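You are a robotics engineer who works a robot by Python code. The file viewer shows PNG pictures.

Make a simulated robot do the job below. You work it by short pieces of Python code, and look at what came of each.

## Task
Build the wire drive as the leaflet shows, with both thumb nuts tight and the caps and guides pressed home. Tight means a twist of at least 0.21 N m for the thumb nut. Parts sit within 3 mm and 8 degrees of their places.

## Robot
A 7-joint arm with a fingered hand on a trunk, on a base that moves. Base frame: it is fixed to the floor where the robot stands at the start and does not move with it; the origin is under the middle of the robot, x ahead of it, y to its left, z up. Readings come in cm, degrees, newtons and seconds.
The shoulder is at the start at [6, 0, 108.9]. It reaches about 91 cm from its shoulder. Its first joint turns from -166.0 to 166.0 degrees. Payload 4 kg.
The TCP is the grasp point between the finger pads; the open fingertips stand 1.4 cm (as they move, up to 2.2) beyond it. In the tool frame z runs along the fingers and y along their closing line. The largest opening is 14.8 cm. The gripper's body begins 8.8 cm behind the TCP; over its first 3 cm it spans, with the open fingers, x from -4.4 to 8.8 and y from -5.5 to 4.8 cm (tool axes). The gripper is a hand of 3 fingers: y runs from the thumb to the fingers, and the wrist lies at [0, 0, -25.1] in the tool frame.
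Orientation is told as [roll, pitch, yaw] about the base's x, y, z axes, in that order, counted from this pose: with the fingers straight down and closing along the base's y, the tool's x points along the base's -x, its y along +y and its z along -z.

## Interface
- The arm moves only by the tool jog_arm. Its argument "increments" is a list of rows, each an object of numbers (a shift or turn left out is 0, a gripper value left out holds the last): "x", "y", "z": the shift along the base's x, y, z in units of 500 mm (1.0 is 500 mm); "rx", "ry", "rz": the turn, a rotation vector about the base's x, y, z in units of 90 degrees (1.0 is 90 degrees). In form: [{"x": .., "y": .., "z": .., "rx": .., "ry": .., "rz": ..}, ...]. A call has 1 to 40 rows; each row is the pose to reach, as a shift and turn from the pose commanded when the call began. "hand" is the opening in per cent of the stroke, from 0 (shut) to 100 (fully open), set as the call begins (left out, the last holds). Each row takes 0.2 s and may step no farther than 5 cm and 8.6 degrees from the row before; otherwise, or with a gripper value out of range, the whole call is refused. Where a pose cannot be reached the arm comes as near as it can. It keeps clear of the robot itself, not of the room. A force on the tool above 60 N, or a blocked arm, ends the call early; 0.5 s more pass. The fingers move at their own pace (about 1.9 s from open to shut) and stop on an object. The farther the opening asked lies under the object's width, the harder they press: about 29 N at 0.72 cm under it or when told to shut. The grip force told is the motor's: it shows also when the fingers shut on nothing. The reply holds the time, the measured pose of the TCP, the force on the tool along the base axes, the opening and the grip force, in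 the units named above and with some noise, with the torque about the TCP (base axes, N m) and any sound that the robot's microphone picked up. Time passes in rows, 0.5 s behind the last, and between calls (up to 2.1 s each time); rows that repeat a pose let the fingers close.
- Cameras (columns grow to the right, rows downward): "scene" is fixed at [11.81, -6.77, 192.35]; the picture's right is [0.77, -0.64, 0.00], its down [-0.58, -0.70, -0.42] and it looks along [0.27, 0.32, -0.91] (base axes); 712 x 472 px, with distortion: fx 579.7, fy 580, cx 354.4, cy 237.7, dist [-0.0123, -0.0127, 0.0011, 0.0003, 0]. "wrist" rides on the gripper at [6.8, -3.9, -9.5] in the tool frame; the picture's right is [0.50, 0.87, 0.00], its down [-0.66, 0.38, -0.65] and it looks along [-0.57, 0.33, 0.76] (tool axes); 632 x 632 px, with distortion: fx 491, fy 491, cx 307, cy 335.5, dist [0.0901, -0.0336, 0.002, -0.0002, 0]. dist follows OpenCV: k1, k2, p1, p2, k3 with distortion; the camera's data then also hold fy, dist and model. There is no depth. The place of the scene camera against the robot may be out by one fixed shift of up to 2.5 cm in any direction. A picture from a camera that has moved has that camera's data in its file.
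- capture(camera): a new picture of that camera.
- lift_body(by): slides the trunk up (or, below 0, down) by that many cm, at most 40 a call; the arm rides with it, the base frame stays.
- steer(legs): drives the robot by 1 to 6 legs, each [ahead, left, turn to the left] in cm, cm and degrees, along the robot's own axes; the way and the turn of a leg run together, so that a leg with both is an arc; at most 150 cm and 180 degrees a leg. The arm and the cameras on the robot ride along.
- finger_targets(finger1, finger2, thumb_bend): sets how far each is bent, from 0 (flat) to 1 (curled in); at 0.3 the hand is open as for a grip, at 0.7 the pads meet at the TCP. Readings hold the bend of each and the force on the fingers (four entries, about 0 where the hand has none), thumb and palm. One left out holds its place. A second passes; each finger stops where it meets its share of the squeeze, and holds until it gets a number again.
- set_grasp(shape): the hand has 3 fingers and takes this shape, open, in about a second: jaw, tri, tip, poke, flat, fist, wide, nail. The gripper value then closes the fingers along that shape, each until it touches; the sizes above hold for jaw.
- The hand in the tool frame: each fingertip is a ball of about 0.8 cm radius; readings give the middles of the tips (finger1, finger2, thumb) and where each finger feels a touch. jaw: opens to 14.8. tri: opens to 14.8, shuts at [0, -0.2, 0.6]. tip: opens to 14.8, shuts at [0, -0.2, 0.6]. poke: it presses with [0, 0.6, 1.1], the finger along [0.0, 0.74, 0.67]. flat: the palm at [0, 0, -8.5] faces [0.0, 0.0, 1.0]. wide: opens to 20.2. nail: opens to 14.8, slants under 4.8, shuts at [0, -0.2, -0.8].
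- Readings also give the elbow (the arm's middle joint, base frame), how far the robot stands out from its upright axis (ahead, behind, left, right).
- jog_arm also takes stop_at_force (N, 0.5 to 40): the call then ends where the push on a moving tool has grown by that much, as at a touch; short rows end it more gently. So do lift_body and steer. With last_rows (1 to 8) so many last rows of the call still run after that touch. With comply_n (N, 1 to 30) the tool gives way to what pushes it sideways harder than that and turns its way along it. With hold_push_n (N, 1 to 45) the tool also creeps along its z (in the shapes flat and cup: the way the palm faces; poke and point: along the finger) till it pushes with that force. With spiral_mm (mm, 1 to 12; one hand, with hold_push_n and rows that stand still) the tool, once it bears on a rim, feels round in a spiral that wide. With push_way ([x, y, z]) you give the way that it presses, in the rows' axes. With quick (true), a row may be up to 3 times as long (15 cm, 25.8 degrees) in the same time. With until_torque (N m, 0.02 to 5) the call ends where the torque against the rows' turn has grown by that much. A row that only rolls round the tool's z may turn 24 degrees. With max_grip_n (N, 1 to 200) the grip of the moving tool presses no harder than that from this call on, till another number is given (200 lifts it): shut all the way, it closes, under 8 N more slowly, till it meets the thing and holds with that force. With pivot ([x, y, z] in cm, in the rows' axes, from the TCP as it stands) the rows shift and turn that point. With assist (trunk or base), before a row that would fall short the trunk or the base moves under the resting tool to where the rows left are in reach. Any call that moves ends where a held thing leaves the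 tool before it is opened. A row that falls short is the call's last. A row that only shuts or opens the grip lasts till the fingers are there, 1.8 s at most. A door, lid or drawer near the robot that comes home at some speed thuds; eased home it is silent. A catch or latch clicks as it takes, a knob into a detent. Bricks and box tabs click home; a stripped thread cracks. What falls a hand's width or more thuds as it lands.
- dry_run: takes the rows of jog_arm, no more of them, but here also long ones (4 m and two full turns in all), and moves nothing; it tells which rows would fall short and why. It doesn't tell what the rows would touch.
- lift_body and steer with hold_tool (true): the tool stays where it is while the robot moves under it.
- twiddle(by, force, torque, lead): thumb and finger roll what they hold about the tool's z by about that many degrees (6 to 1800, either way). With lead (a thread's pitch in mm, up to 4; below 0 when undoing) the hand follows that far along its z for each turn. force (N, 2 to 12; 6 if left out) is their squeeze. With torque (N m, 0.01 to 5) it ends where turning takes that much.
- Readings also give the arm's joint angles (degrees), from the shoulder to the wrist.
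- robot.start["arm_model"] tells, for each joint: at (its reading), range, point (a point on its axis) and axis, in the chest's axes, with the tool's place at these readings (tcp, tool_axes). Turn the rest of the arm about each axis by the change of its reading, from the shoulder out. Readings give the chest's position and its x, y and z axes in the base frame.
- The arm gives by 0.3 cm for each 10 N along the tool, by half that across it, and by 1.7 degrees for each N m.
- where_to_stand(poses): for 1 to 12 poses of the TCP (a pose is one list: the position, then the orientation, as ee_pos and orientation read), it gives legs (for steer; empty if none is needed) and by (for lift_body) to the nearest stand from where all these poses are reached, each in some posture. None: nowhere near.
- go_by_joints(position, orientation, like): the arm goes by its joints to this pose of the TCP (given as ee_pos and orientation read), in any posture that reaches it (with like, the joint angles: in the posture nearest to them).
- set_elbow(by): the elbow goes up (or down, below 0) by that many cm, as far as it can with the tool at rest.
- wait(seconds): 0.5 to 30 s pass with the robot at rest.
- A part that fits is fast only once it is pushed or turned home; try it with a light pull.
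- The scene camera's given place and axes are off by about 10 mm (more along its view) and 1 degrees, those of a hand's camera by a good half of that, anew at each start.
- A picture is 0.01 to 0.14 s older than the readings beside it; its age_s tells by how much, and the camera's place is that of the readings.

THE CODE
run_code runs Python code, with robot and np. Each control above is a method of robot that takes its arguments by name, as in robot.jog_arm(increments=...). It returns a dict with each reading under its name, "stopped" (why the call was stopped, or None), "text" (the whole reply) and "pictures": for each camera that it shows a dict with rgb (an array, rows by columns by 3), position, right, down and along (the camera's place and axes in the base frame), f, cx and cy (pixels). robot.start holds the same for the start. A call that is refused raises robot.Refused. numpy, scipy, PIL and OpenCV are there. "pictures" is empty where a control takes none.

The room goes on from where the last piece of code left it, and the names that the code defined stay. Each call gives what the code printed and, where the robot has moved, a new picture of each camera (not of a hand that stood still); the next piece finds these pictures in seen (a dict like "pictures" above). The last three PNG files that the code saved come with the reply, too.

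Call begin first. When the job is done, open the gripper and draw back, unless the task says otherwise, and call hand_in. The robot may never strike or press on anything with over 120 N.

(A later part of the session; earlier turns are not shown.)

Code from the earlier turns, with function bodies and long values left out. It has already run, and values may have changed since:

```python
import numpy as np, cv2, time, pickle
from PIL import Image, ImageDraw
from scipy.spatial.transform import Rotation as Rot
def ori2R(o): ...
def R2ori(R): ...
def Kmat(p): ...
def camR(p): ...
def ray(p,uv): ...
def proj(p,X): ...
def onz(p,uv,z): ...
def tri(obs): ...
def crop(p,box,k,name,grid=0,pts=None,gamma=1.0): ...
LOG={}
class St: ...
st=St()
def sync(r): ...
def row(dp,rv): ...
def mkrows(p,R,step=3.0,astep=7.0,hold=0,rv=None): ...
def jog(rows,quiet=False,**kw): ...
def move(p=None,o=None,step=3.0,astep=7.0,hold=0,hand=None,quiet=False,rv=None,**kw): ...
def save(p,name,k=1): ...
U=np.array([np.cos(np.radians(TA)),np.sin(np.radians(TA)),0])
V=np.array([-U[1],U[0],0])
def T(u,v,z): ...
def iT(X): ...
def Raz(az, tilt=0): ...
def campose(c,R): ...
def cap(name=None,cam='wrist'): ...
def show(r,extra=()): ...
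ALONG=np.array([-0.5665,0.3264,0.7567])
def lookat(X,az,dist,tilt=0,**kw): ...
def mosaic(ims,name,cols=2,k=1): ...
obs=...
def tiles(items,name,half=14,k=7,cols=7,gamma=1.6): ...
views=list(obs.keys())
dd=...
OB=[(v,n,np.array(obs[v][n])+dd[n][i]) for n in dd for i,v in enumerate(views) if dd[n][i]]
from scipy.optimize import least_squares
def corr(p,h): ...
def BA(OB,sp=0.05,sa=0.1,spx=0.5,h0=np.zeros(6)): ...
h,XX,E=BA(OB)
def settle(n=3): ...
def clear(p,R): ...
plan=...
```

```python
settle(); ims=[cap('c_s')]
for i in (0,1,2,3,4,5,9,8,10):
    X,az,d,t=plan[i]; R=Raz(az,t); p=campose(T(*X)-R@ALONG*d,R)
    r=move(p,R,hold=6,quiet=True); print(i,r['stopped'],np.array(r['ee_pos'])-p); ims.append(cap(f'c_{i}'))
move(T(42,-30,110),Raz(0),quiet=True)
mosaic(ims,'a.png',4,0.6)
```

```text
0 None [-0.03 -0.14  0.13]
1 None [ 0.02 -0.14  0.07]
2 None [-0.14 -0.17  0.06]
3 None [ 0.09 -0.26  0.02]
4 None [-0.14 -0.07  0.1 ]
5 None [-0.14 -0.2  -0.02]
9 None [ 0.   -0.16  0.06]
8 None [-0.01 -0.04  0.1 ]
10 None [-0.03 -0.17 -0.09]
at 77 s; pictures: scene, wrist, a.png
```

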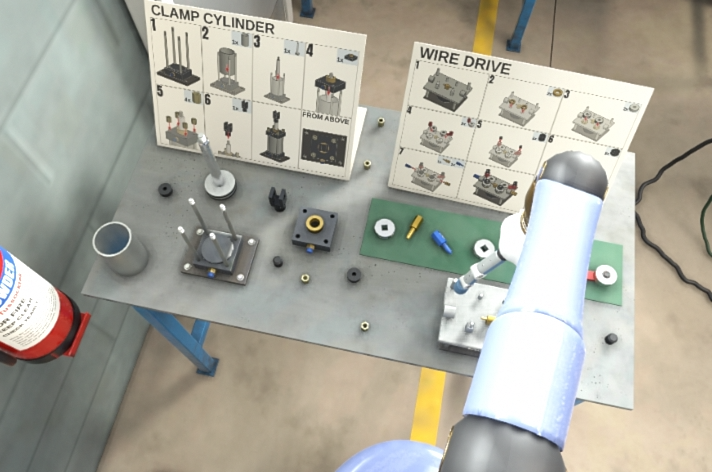

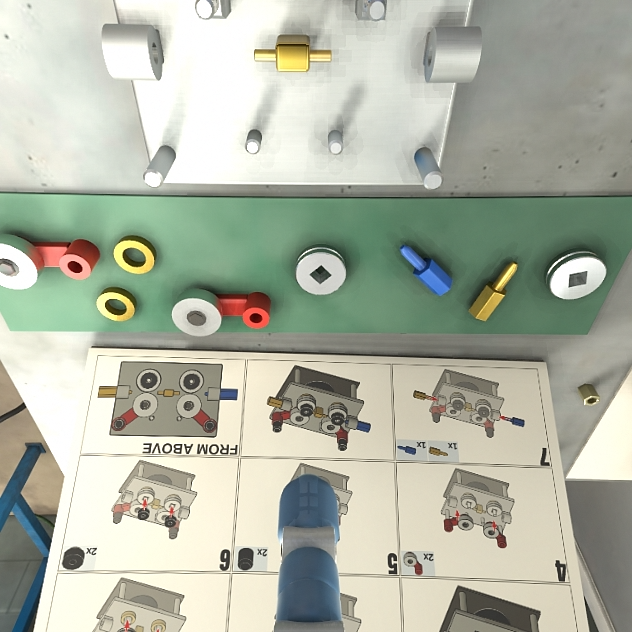

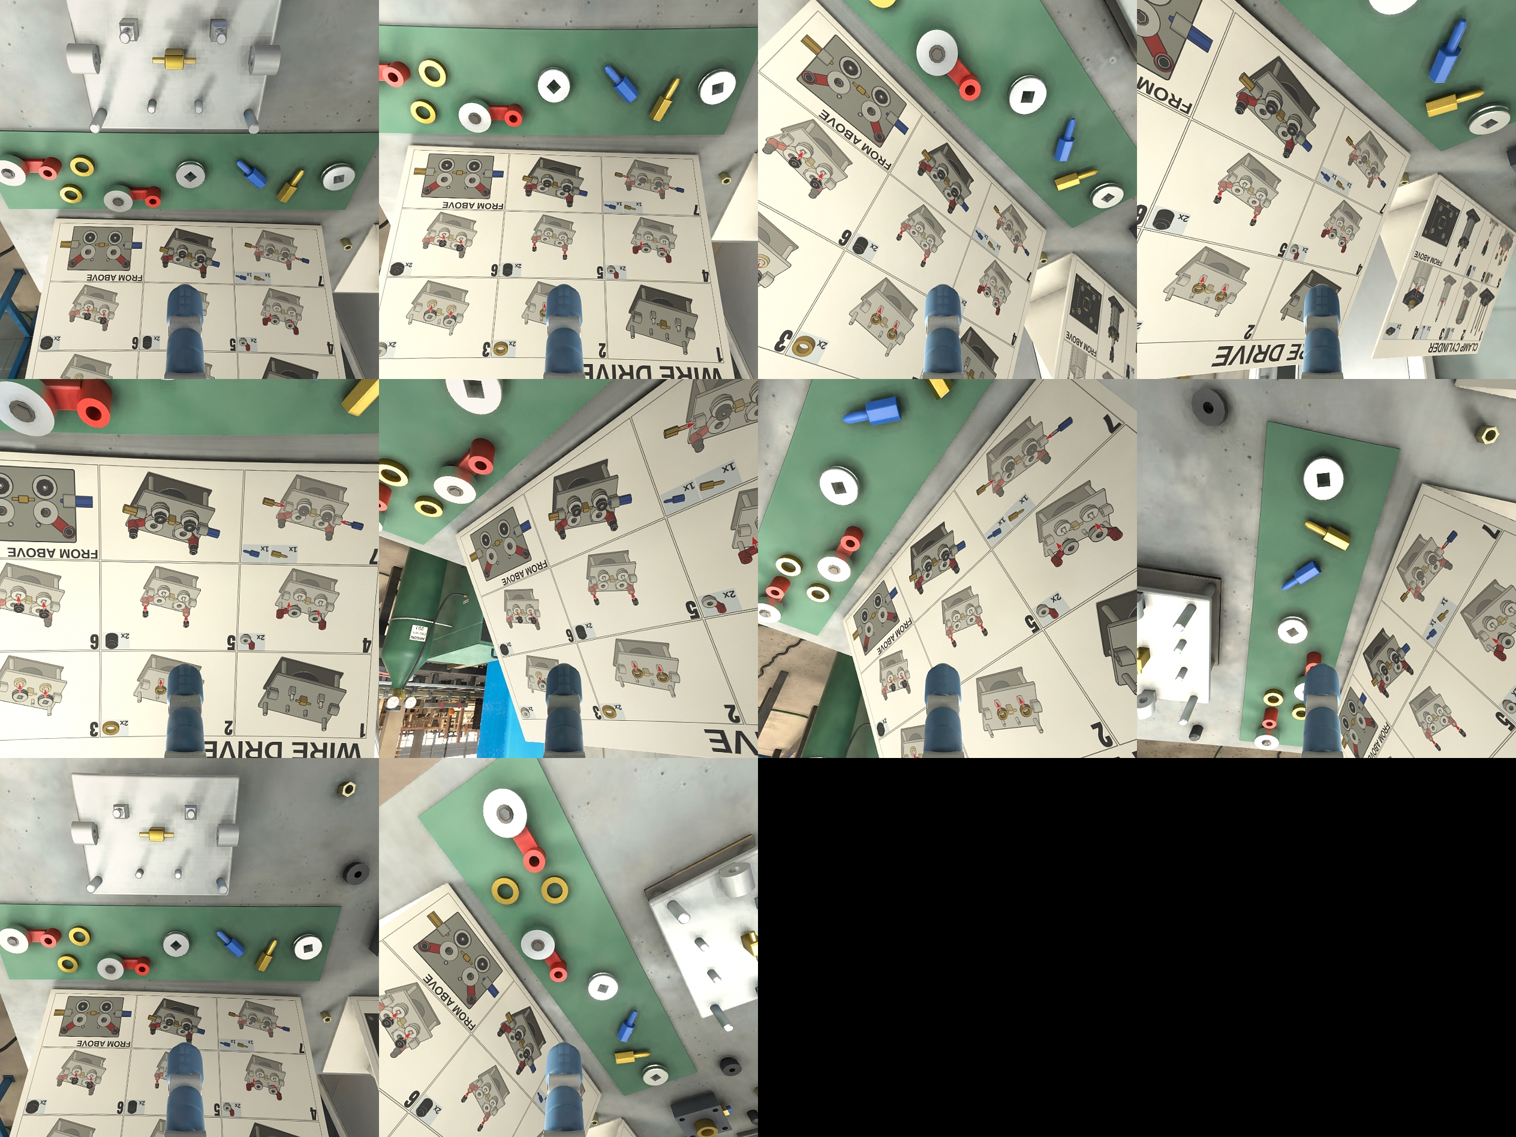

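```python
# leaflet plane by rough triangulation
def plane_grid(O,a,b,n,m,res):
    ii,jj=np.meshgrid(np.arange(n),np.arange(m)); return O+ii[...,None]*res*a+jj[...,None]*res*b
def rect(p,G):
    uv=proj(p,G.reshape(-1,3)).reshape(G.shape[:2]+(2,)).astype(np.float32)
    Xc=(G-p['position'])@camR(p); bad=(np.hypot(Xc[...,0],Xc[...,1])>1.0*Xc[...,2])
    uv[bad]=-100
    im=cv2.remap(p['rgb'],uv[...,0],uv[...,1],cv2.INTER_CUBIC)
    ok=(uv[...,0]>3)&(uv[...,0]<628)&(uv[...,1]>3)&(uv[...,1]<628)&~((uv[...,0]>268)&(uv[...,0]<352)&(uv[...,1]>466))
    return im,ok,uv
c1=tri([(corr(LOG['c_s'],h),(537,375)),(corr(LOG['leaf1'],h),(533,134))]); print(iT(c1[0]),c1[1])
O=T(66.2,-7.2,85.5); a=T(-0.03,-1,0);a/=np.linalg.norm(a); b=T(17.1,-0.5,24.5); b-=a*(a@b); b/=np.linalg.norm(b)
res=0.05; G=plane_grid(O,a,b,850,600,res)
names=['c_0','c_s','c_1','c_2','c_3','c_4','c_5','c_9','c_8','c_10','leaf1','leaf2','leaf3','leaf4','d_0','d_60','d_-60']
RR={n:rect(corr(LOG[n],h),G) for n in names}
ref=cv2.cvtColor(RR['c_0'][0],cv2.COLOR_RGB2GRAY); okr=cv2.erode(RR['c_0'][1].astype(np.uint8),np.ones((41,41)))
okr[:20]=0;okr[:,:20]=0;okr[:,-25:]=0;okr[-25:]=0
pts=cv2.goodFeaturesToTrack(cv2.GaussianBlur(ref,(0,0),2),70,0.03,30,mask=okr,blockSize=11).reshape(-1,2).astype(int)
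OBL=[]
hw=18;sw=22
for n in names:
    g=cv2.cvtColor(RR[n][0],cv2.COLOR_RGB2GRAY); gp=cv2.copyMakeBorder(g,60,60,60,60,cv2.BORDER_REPLICATE); ok=cv2.erode(RR[n][1].astype(np.uint8),np.ones((41,41))); cnt=0;dl=[]
    for j,(x,y) in enumerate(pts):
        if not ok[y,x]: continue
        t=ref[y-hw:y+hw+1,x-hw:x+hw+1]; s_=gp[y+60-hw-sw:y+60+hw+sw+1,x+60-hw-sw:x+60+hw+sw+1]
        m=cv2.matchTemplate(s_,t,cv2.TM_CCOEFF_NORMED); _,mx,_,(mx_,my_)=cv2.minMaxLoc(m)
        if mx<0.85 or min(mx_,my_)==0 or max(mx_,my_)==2*sw: continue
        sx=(m[my_,mx_-1]-m[my_,mx_+1])/(2*(m[my_,mx_-1]+m[my_,mx_+1]-2*mx)); sy=(m[my_-1,mx_]-m[my_+1,mx_])/(2*(m[my_-1,mx_]+m[my_+1,mx_]-2*mx))
        X=O+(x+mx_-sw+sx)*res*a+(y+my_-sw+sy)*res*b
        OBL.append((n,f'f{j}',proj(corr(LOG[n],h),X)[0])); cnt+=1; dl.append((mx_-sw,my_-sw))
    print(n,cnt,np.median(dl,0) if dl else None)
from collections import Counter
cn=Counter(o[1] for o in OBL); OBL=[o for o in OBL if cn[o[1]]>=6]
t0=time.time(); h,XX,E=BA(OB+OBL,h0=h); print(time.time()-t0)
for n in ['pL','pR','sL','sR','tL','tR']: print(n,iT(XX[n]))
for v in E: print(v,E[v].round(3))
```

```text
[66.49 -8.15 85.36] [0.031, 0.031]
c_0 70 [0. 0.]
c_s 48 [2. 5.]
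c_1 46 [-8. -2.]
c_2 33 [-7.  2.]
c_3 46 [ 0. 10.]
c_4 33 [9. 6.]
c_5 37 [12. -5.]
c_9 21 [15. -5.]
c_8 47 [1. 2.]
c_10 21 [-12.   4.]
leaf1 69 [2. 3.]
leaf2 32 [-3.   4.5]
leaf3 26 [6. 5.]
leaf4 34 [ 3.  -3.5]
d_0 24 [4.  4.5]
d_60 9 [-3.  1.]
d_-60 14 [10.  7.]
h [-0.08 -0.3   0.44 -0.    0.07 -0.12] sd [0.03 0.07 0.06 0.05 0.06 0.06] rms px 0.5636350983304652
31.124061107635498
pL [ 44.75 -23.79  94.52]
pR [ 44.69 -38.16  94.51]
sL [ 43.7  -28.76  92.73]
sR [ 43.68 -33.16  92.72]
tL [ 37.49 -27.44  94.82]
tR [ 37.46 -34.43  94.81]
c_0 [-0.02  0.02  0.12 -0.04 -0.06 -0.04]
c_1 [-0.   -0.   -0.07 -0.04  0.04  0.05]
c_10 [ 0.02 -0.09  0.04  0.19  0.06  0.11]
c_2 [ 0.06  0.04 -0.05 -0.07  0.05 -0.02]
c_3 [-0.01 -0.07  0.1   0.11  0.01 -0.03]
c_4 [-0.04 -0.04  0.03  0.04 -0.07 -0.09]
c_5 [ 0.02 -0.02 -0.09 -0.07  0.09 -0.05]
c_8 [-0.02 -0.    0.03  0.03 -0.03  0.04]
c_9 [ 0.    0.02  0.   -0.04  0.    0.02]
c_s [ 0.01 -0.01 -0.04  0.02  0.04  0.01]
d_-120 [-0.06 -0.05 -0.03  0.05 -0.09  0.04]
d_-180 [ 0.01 -0.03  0.03  0.02 -0.    0.03]
d_-240 [ 0.01 -0.01  0.07  0.06  0.04  0.03]
d_-60 [ 0.    0.04  0.02  0.05  0.01 -0.02]
d_0 [ 0.05  0.08  0.01 -0.04  0.03 -0.04]
d_60 [-0.04 -0.04 -0.03 -0.02 -0.07 -0.09]
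d_top0 [-0.03  0.03 -0.03 -0.08 -0.04 -0.01]
leaf1 [ 0.    0.    0.    0.02 -0.01  0.05]
leaf2 [-0.05  0.09 -0.   -0.09 -0.08  0.05]
leaf3 [ 0.08 -0.01 -0.07  0.03  0.07 -0.02]
leaf4 [ 0.03  0.07 -0.02 -0.08  0.01  0.  ]
at 77 s; pictures: none, as the robot has not moved
```

```python
H=h.copy()
def cap(name=None,cam='wrist'):
    r=robot.capture(camera=cam); p=dict(r['pictures'][cam])
    p['ee']=st.r.get('ee_pos'); p['ori']=st.r.get('orientation'); p['tips']=st.r.get('fingertips'); p['cmd']=(st.p.copy(),st.R.copy())
    if name: LOG[name]=p; pickle.dump(p,open('pics/'+name+'.pkl','wb'))
    return corr(p,H) if cam=='wrist' else p
def L(n): return corr(LOG[n],H)
def hand(pc,n=3,quiet=True,**kw):
    return jog([dict(row(np.zeros(3),np.zeros(3)),hand=float(pc))]*n,quiet=quiet,**kw)
ims=[]
for shp in ('jaw','tip','nail'):
    r=robot.set_grasp(shape=shp); st.r=r
    for pc in (40,27,20,12,0):
        r=hand(pc); print(shp,pc,r['grip_width'],r['fingertips'],r['bend'],r['grip_force'])
        if pc in (27,12,0): ims.append(cap(f'h_{shp}_{pc}'))
mosaic(ims,'a.png',3,0.75)
```

```text
Traceback (most recent call last):
  File "code14", line 15, in <module>
    r=hand(pc); print(shp,pc,r['grip_width'],r['fingertips'],r['bend'],r['grip_force'])
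  File "code14", line 10, in hand
    return jog([dict(row(np.zeros(3),np.zeros(3)),hand=float(pc))]*n,quiet=quiet,**kw)
Refused: a row must be an object with the names that the interface gives
at 78 s; pictures: scene, wrist
```

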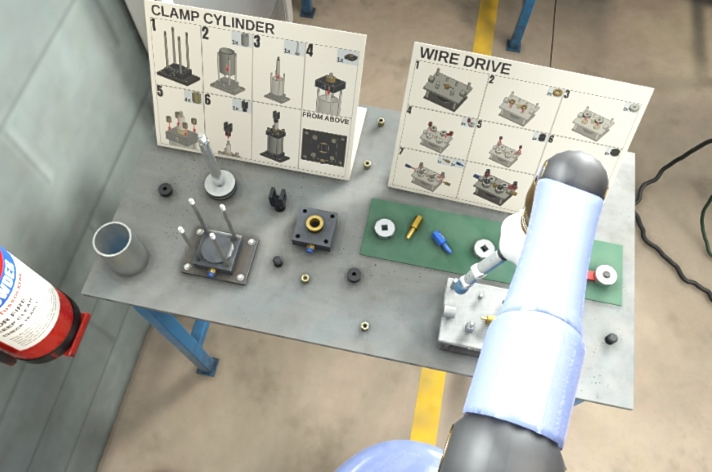

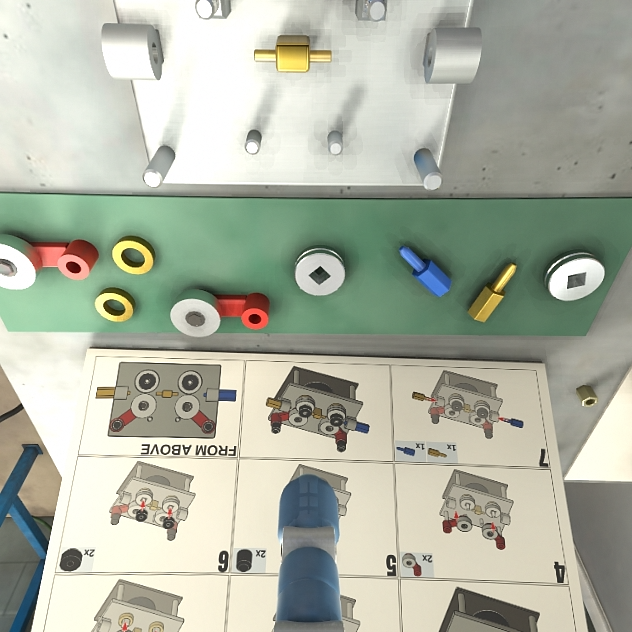

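```python
def hand(pc,n=3,quiet=True,**kw):
    return jog([row(np.zeros(3),np.zeros(3))]*n,quiet=quiet,hand=float(pc),**kw)
def move(p=None,o=None,step=3.0,astep=7.0,hold=0,quiet=False,rv=None,**kw):
    if p is None: p=st.p
    R=st.R if o is None else (o if np.shape(o)==(3,3) else ori2R(o))
    rows=mkrows(p,R,step,astep,hold,rv)
    assert len(rows)<=40,len(rows)
    return jog(rows,quiet=quiet,**kw)
ims=[]
for shp in ('jaw','tip','nail'):
    r=robot.set_grasp(shape=shp); st.r=r
    for pc in (40,27,20,12,0):
        r=hand(pc); print(shp,pc,r['grip_width'],r['fingertips'],r['bend'],r['grip_force'])
        if pc in (27,12,0): ims.append(cap(f'h_{shp}_{pc}'))
mosaic(ims,'a.png',3,0.75)
```

```text
jaw 40 5.86 [[3.23, 1.91, 0.54], [-3.17, 1.92, 0.58], [0.01, -3.74, 0.61]] [0.54, 0.54, 0.54] 0.1
jaw 27 4.04 [[2.44, 1.5, 0.61], [-2.4, 1.43, 0.64], [0.01, -2.8, 0.62]] [0.59, 0.59, 0.59] 0.0
jaw 20 2.95 [[1.89, 1.09, 0.66], [-1.92, 1.11, 0.6], [-0.04, -2.2, 0.67]] [0.62, 0.62, 0.62] 0.0
jaw 12 1.82 [[1.27, 0.83, 0.56], [-1.27, 0.76, 0.51], [0.02, -1.67, 0.6]] [0.66, 0.66, 0.65] 0.1
jaw 0 0.0 [[0.48, 0.43, 0.45], [-0.48, 0.46, 0.49], [-0.04, -0.41, 0.61]] [0.71, 0.71, 0.7] 29.6
tip 40 5.82 [[3.2, 1.85, 0.64], [-3.27, 1.96, 0.67], [0.01, -3.75, 0.63]] [0.54, 0.54, 0.54] 0.0
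tip 27 4.04 [[2.37, 1.44, 0.66], [-2.43, 1.44, 0.56], [0.06, -2.74, 0.62]] [0.6, 0.59, 0.59] 0.1
tip 20 2.8 [[1.92, 1.16, 0.59], [-2.03, 1.22, 0.55], [-0.01, -2.26, 0.66]] [0.62, 0.62, 0.63] 0.1
tip 12 1.74 [[1.39, 0.82, 0.6], [-1.45, 0.82, 0.54], [-0.05, -1.63, 0.55]] [0.65, 0.65, 0.65] 0.0
tip 0 0.01 [[0.44, 0.36, 0.59], [-0.5, 0.35, 0.61], [0.02, -0.55, 0.54]] [0.71, 0.71, 0.7] 29.4
nail 40 5.74 [[3.23, 1.77, -0.08], [-3.17, 1.86, -0.19], [0.0, -3.85, -0.06]] [0.56, 0.56, 0.47] 0.1
nail 27 4.06 [[2.41, 1.37, -0.77], [-2.38, 1.39, -0.8], [-0.02, -2.83, -0.81]] [0.64, 0.64, 0.52] 0.0
nail 20 2.79 [[1.89, 1.05, -0.87], [-1.87, 1.06, -0.93], [-0.02, -2.25, -0.84]] [0.68, 0.68, 0.55] 0.0
nail 12 1.65 [[1.44, 0.85, -0.78], [-1.46, 0.84, -0.77], [0.06, -1.6, -0.81]] [0.71, 0.71, 0.59] 0.0
nail 0 0.0 [[0.46, 0.43, -0.8], [-0.66, 0.29, -0.87], [0.01, -0.46, -0.93]] [0.75, 0.75, 0.83] 29.2
at 104 s; pictures: scene, wrist, a.png
```

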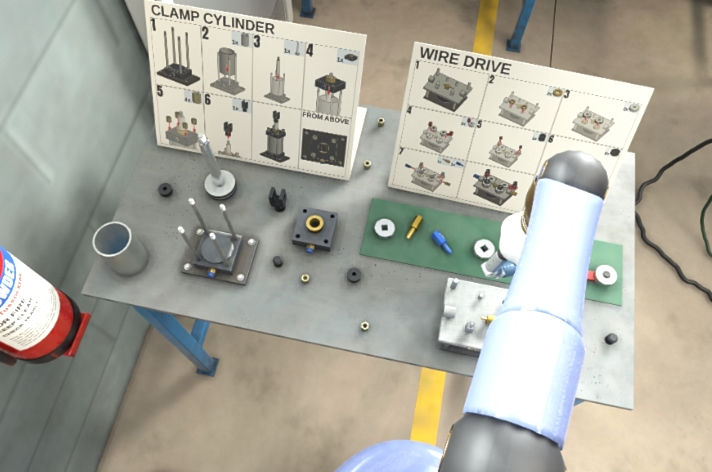

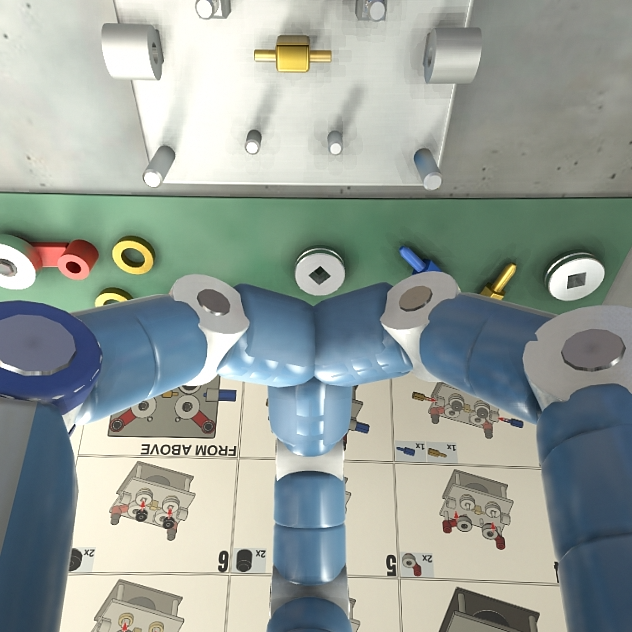

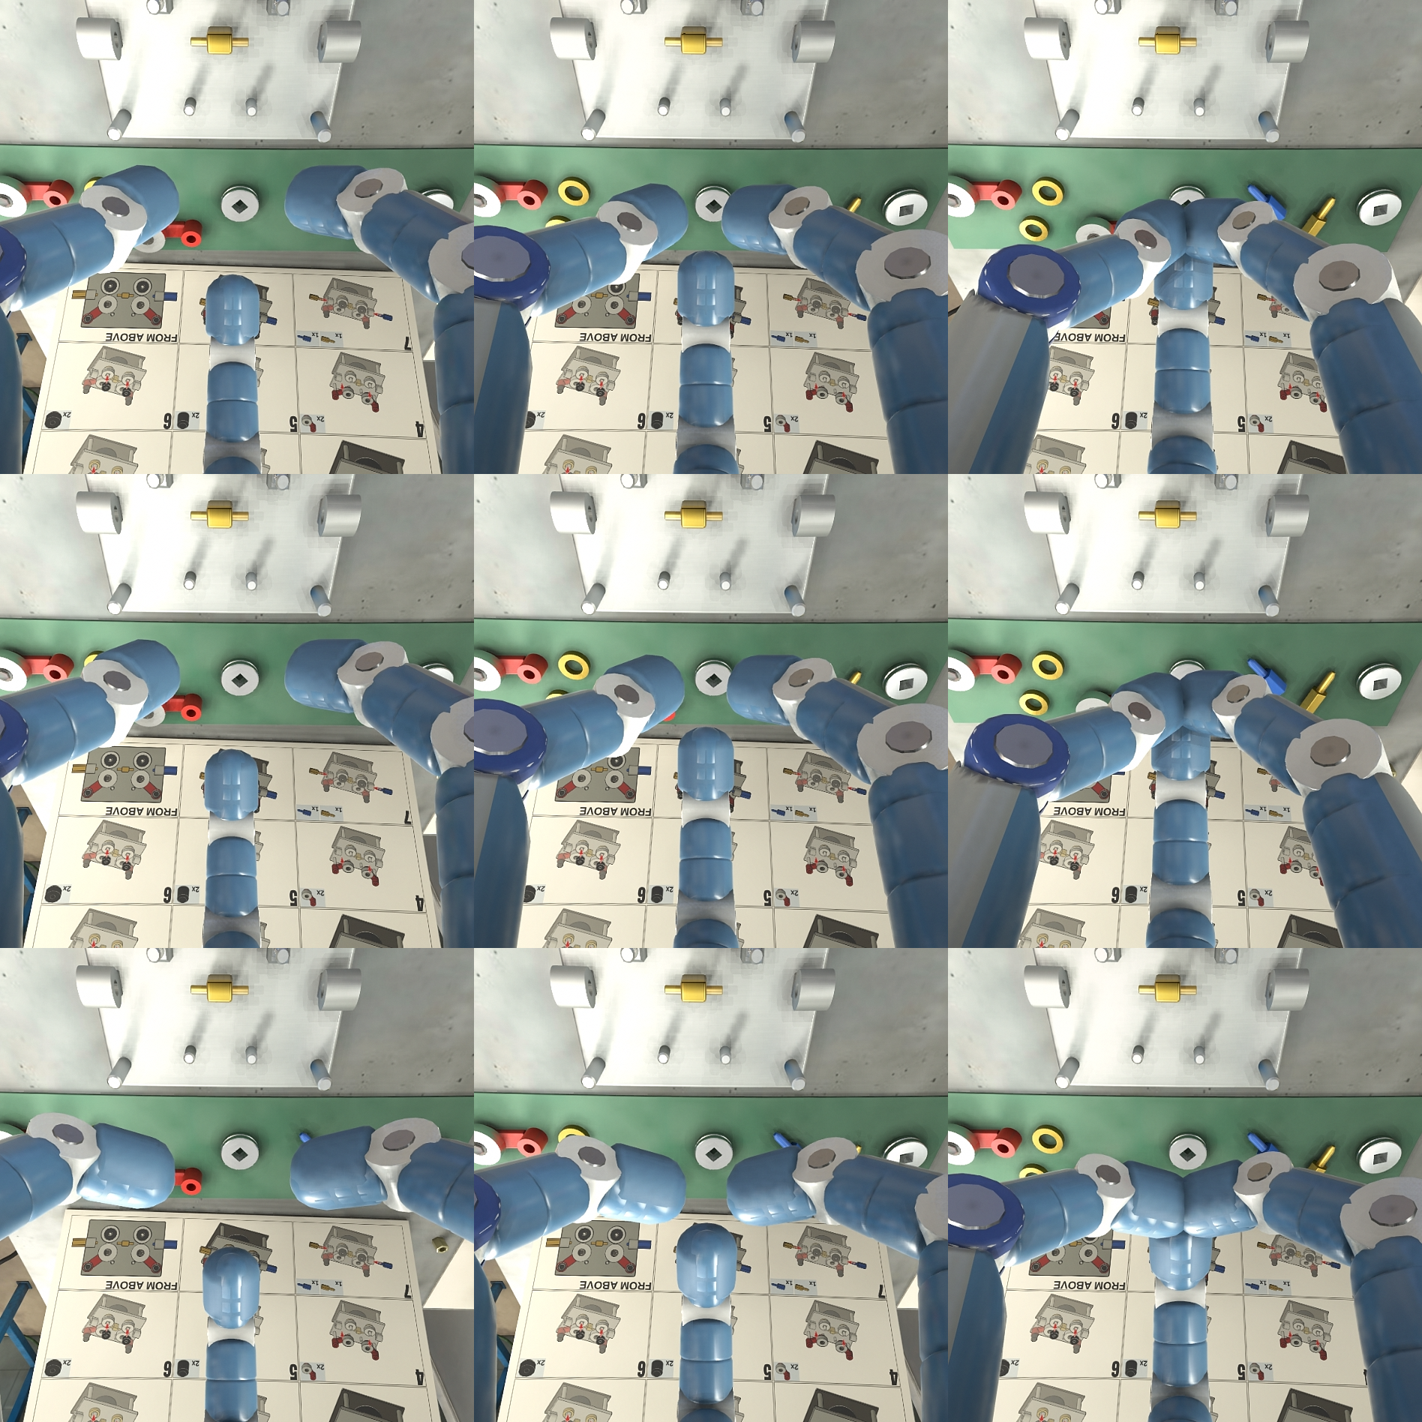

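```python
st.r=robot.set_grasp(shape='tip'); hand(100)
def look(X,az,dist,tilt=0,name=None):
    R=Raz(az,tilt); c=np.array(X)-R@ALONG*dist; p=campose(c,R)
    r=move(p,R,hold=6,quiet=True)
    if r['stopped'] or np.linalg.norm(np.array(r['ee_pos'])-p)>.4: show(r)
    return cap(name)
ims=[look(T(56,-45,86),0,24,-15,'m1'),look(T(56,-45,86),-70,24,0,'m2'),look(T(57,-30,86),0,24,-15,'m3'),look(T(57,-14,86),0,24,-15,'m4'),look(T(57,-14,86),-70,24,0,'m5'),look(T(57,-14,86),60,24,0,'m6')]
mosaic(ims[:4],'a.png',2);mosaic(ims[4:],'b.png',2)
```

```text
at 127 s; pictures: scene, wrist, a.png, b.png
```

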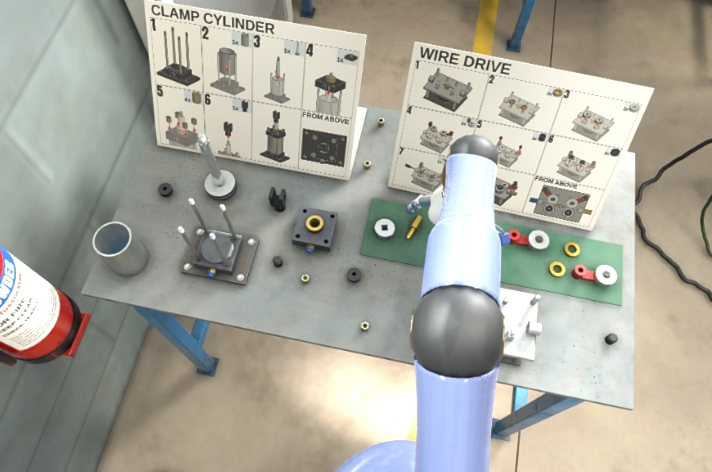

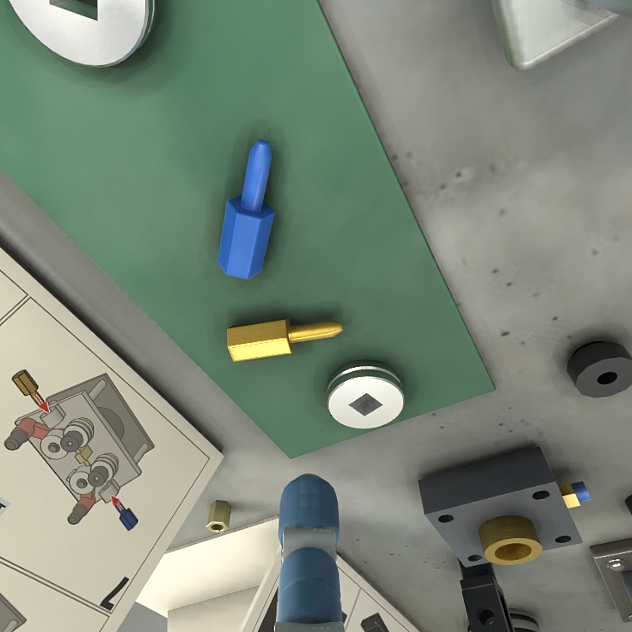

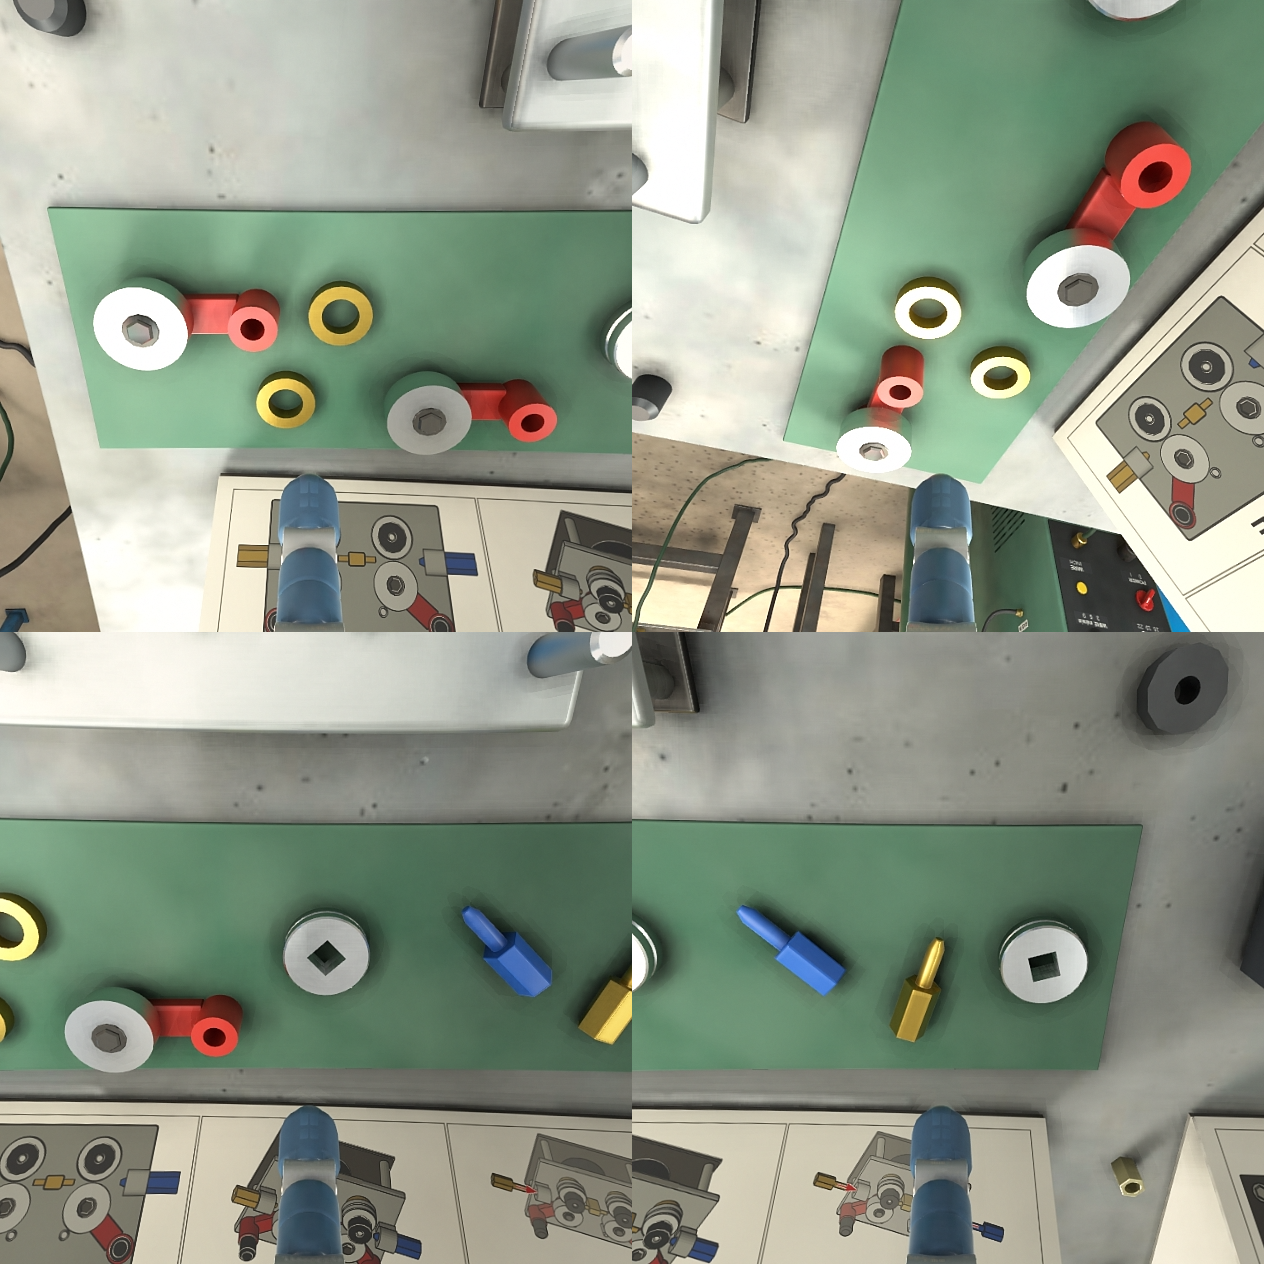

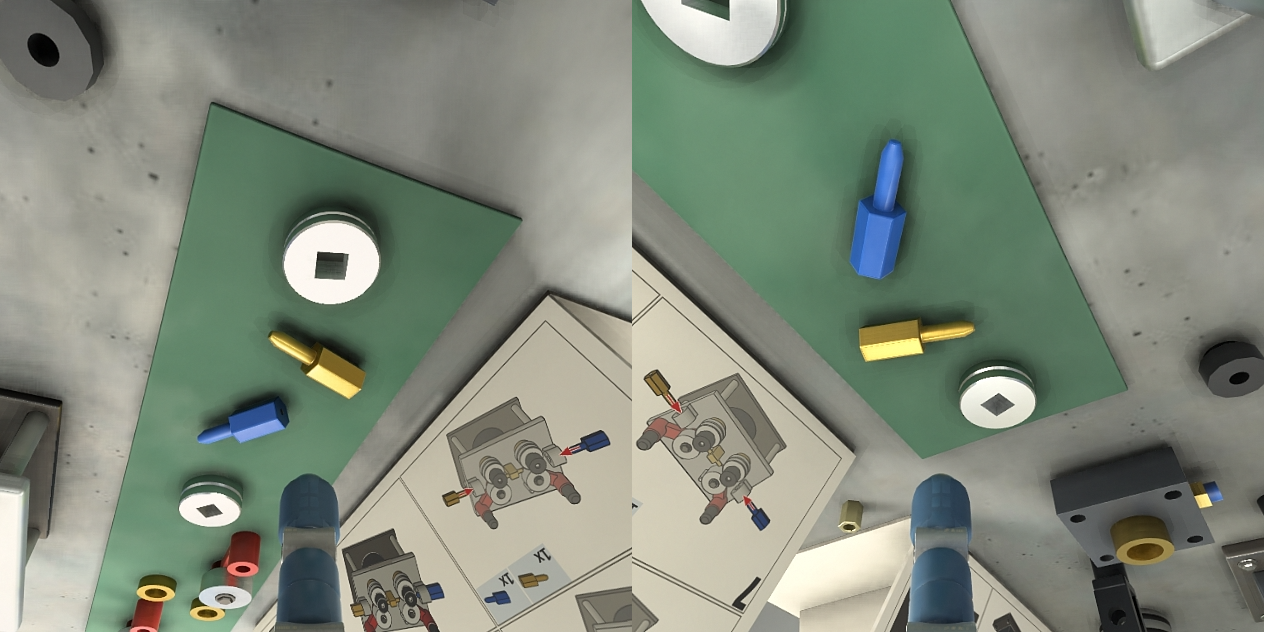

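```python
lib4=r'''
from scipy.ndimage import map_coordinates
from scipy.optimize import least_squares
def circ(c,r,n=72,a=None,b=None,t=None):
    if t is None: t=np.linspace(0,2*np.pi,n,endpoint=False)
    a=U if a is None else a; b=V if b is None else b
    return np.array(c)+r*(np.cos(t)[:,None]*a+np.sin(t)[:,None]*b)
def edges(p,uv,nrm,w):
    im=p['rgb'].astype(float); s=np.arange(-w-1,w+1.01,.25); out=[];wt=[]
    P=uv[:,None,:]+s[None,:,None]*nrm[:,None,:]; tg=np.stack([-nrm[:,1],nrm[:,0]],-1)
    prof=sum(np.stack([map_coordinates(im[...,c],[(P+k*tg[:,None,:])[...,1],(P+k*tg[:,None,:])[...,0]],order=1,mode='nearest') for c in range(3)],-1) for k in (-1,0,1))/3
    g=np.linalg.norm(prof[:,6:]-prof[:,:-6],axis=-1); ss=s[3:-3]
    g2=g*np.exp(-.5*(ss/(w*1.0))**2); j=g2.argmax(1)
    off=np.array([np.sum((ss*g[i]**2)[max(0,j[i]-3):j[i]+4])/(1e-9+np.sum((g[i]**2)[max(0,j[i]-3):j[i]+4])) for i in range(len(j))])
    ok=(g[np.arange(len(j)),j]>12)&(uv.min(1)>3)&(uv.max(1)<628)
    return uv+off[:,None]*nrm,ok
def fitmodel(ps,model,x0,free=None,ws=(5,3,2,1.5),masks=None,verbose=True):
    # model(x,p)-> (points Nx3, tangent-shifted points Nx3)
    x=np.array(x0,float); free=list(range(len(x))) if free is None else list(free)
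    for w in ws:
        D=[]
        for i,p in enumerate(ps):
            A,B=model(x,p); uv=proj(p,A); t=proj(p,B)-uv; t/=np.linalg.norm(t,axis=1)[:,None]; nrm=np.stack([t[:,1],-t[:,0]],-1)
            e,ok=edges(p,uv,nrm,w)
            if masks is not None and masks[i] is not None: ok&=masks[i](uv)
            D.append((e,nrm,ok))
        def f(y):
            xx=x.copy();xx[free]=y
            return np.concatenate([((proj(p,model(xx,p)[0])-e)*n_).sum(1)[ok] for p,(e,n_,ok) in zip(ps,D)])
        s=least_squares(f,x[free],loss='cauchy',f_scale=.5); x[free]=s.x
    if verbose: print('   fit',x.round(3),'med res',np.median(abs(s.fun)).round(2),'n',len(s.fun))
    return x
TT=np.linspace(0,2*np.pi,72,endpoint=False)
def m_circ(x,p):
    c=T(*x[:3]); return np.vstack([circ(c,r,t=TT) for r in x[3:]]),np.vstack([circ(c,r,t=TT+.01) for r in x[3:]])
def ov(p,pts,size=300,pad=12,gamma=1.0):
    uv=proj(p,pts); c=(uv.min(0)+uv.max(0))/2; hw=int((uv.max(0)-uv.min(0)).max()/2+pad)
    x0,y0=int(c[0])-hw,int(c[1])-hw; k=size/(2*hw)
    I=crop(p,(x0,y0,x0+2*hw,y0+2*hw),k,None,gamma=gamma); d=ImageDraw.Draw(I)
    for u,v in uv:
        X=(u-x0+.5)*k;Y=(v-y0+.5)*k; d.ellipse([X-1,Y-1,X+1,Y+1],fill=(255,0,255))
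    return I
'''
open('lib4.py','w').write(lib4); exec(lib4)
PP={};out=[]
def dofit(name,ob,rs,extra=()):
    X,e=tri([(L(v),uv) for v,uv in ob]); print(name,iT(X),e)
    ps=[L(v) for v,_ in ob]+[L(v) for v in extra]
    x=fitmodel(ps,m_circ,list(iT(X))+list(rs)); PP[name]=x
    for p in ps[:2]: out.append(ov(p,m_circ(x,p)[0]))
dofit('ring1',[('m1',(340,316)),('m2',(296,312))],[1.5,.88],['c_10','c_0'])
dofit('ring2',[('m1',(285,403)),('m2',(368,377))],[1.5,.88],['c_10','c_0'])
dofit('hub1',[('m1',(252,329)),('m2',(268,392))],[1.1,.52],['c_10'])
dofit('idl1',[('m1',(140,329)),('m2',(242,450))],[2.0],['c_10'])
dofit('hub2',[('m1',(532,422)),('m2',(524,176))],[1.1,.52],['c_10','m3'])
dofit('idl2',[('m1',(429,419)),('m2',(446,286))],[2.0],['c_10','m3'])
dofit('roll1',[('m4',(412,335)),('m5',(332,263)),('m6',(365,402))],[2.0])
dofit('roll2',[('m3',(326,326)),('m5',(210,510))],[2.0],['c_10','c_1'])
mosaic(out,'a.png',4)
print('mat',iT(tri([(L('m4'),(510,194)),(L('m5'),(212,103)),(L('m6'),(495,388))])[0]))
```

```text
ring1 [ 54.72 -43.72  85.91] [0.015, 0.015]
   fit [ 54.69 -43.72  86.03   1.5    0.87] med res 0.51 n 576
ring2 [ 59.56 -46.38  85.94] [0.028, 0.028]
   fit [ 59.52 -46.35  86.04   1.5    0.87] med res 0.62 n 576
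hub1 [ 54.71 -47.69  87.42] [0.024, 0.024]
   fit [ 54.7  -47.67  87.46   1.1    0.52] med res 0.29 n 432
idl1 [ 54.76 -52.58  87.38] [0.037, 0.037]
   fit [ 54.75 -52.5   87.48   2.01] med res 0.32 n 216
hub2 [ 59.65 -34.52  87.31] [0.053, 0.053]
   fit [ 59.58 -34.54  87.37   1.1    0.53] med res 0.93 n 576
idl2 [ 59.6  -39.36  87.24] [0.053, 0.053]
   fit [ 59.54 -39.41  87.39   2.  ] med res 0.9 n 288
roll1 [56.26 -9.39 86.47] [0.138, 0.027, 0.112]
   fit [56.21 -9.45 86.58  1.94] med res 0.31 n 216
roll2 [ 55.76 -29.27  86.62] [0.018, 0.018]
   fit [ 55.74 -29.31  86.61   1.95] med res 0.52 n 284
mat [50.21 -5.55 85.08]
at 127 s; pictures: a.png
```

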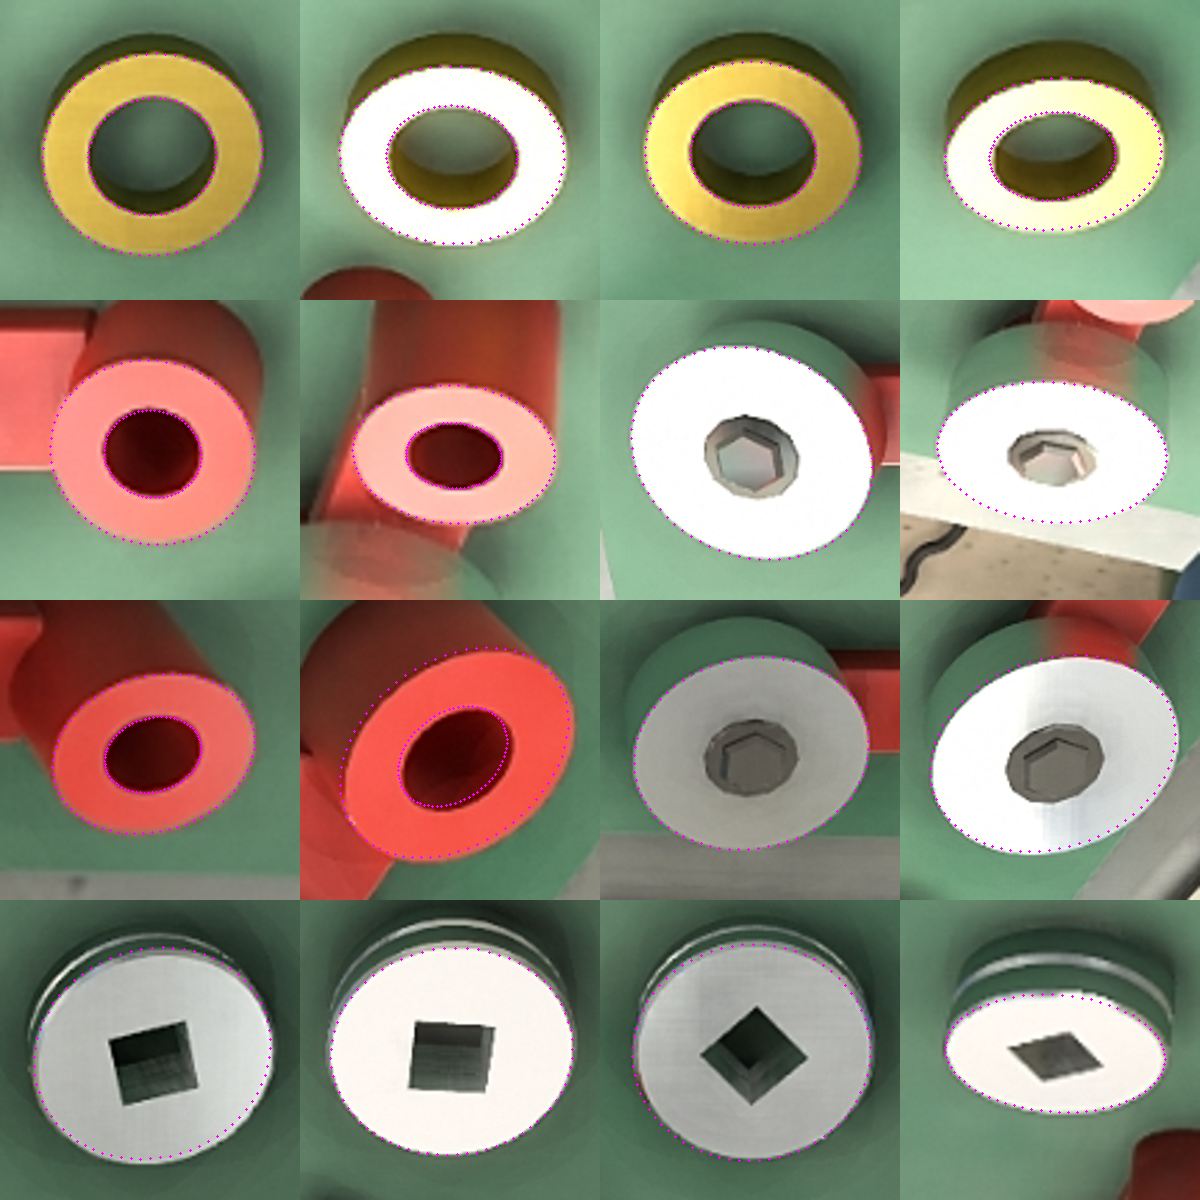

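```python
crop(L('d_top0'),(130,230,450,440),5,'a.png',grid=10,gamma=1.5)
crop(L('d_-60'),(160,180,440,480),5,'b.png',grid=10,gamma=1.5)
crop(L('d_60'),(160,140,440,460),5,'c.png',grid=10,gamma=1.5)
```

```text
at 127 s; pictures: a.png, b.png, c.png
```

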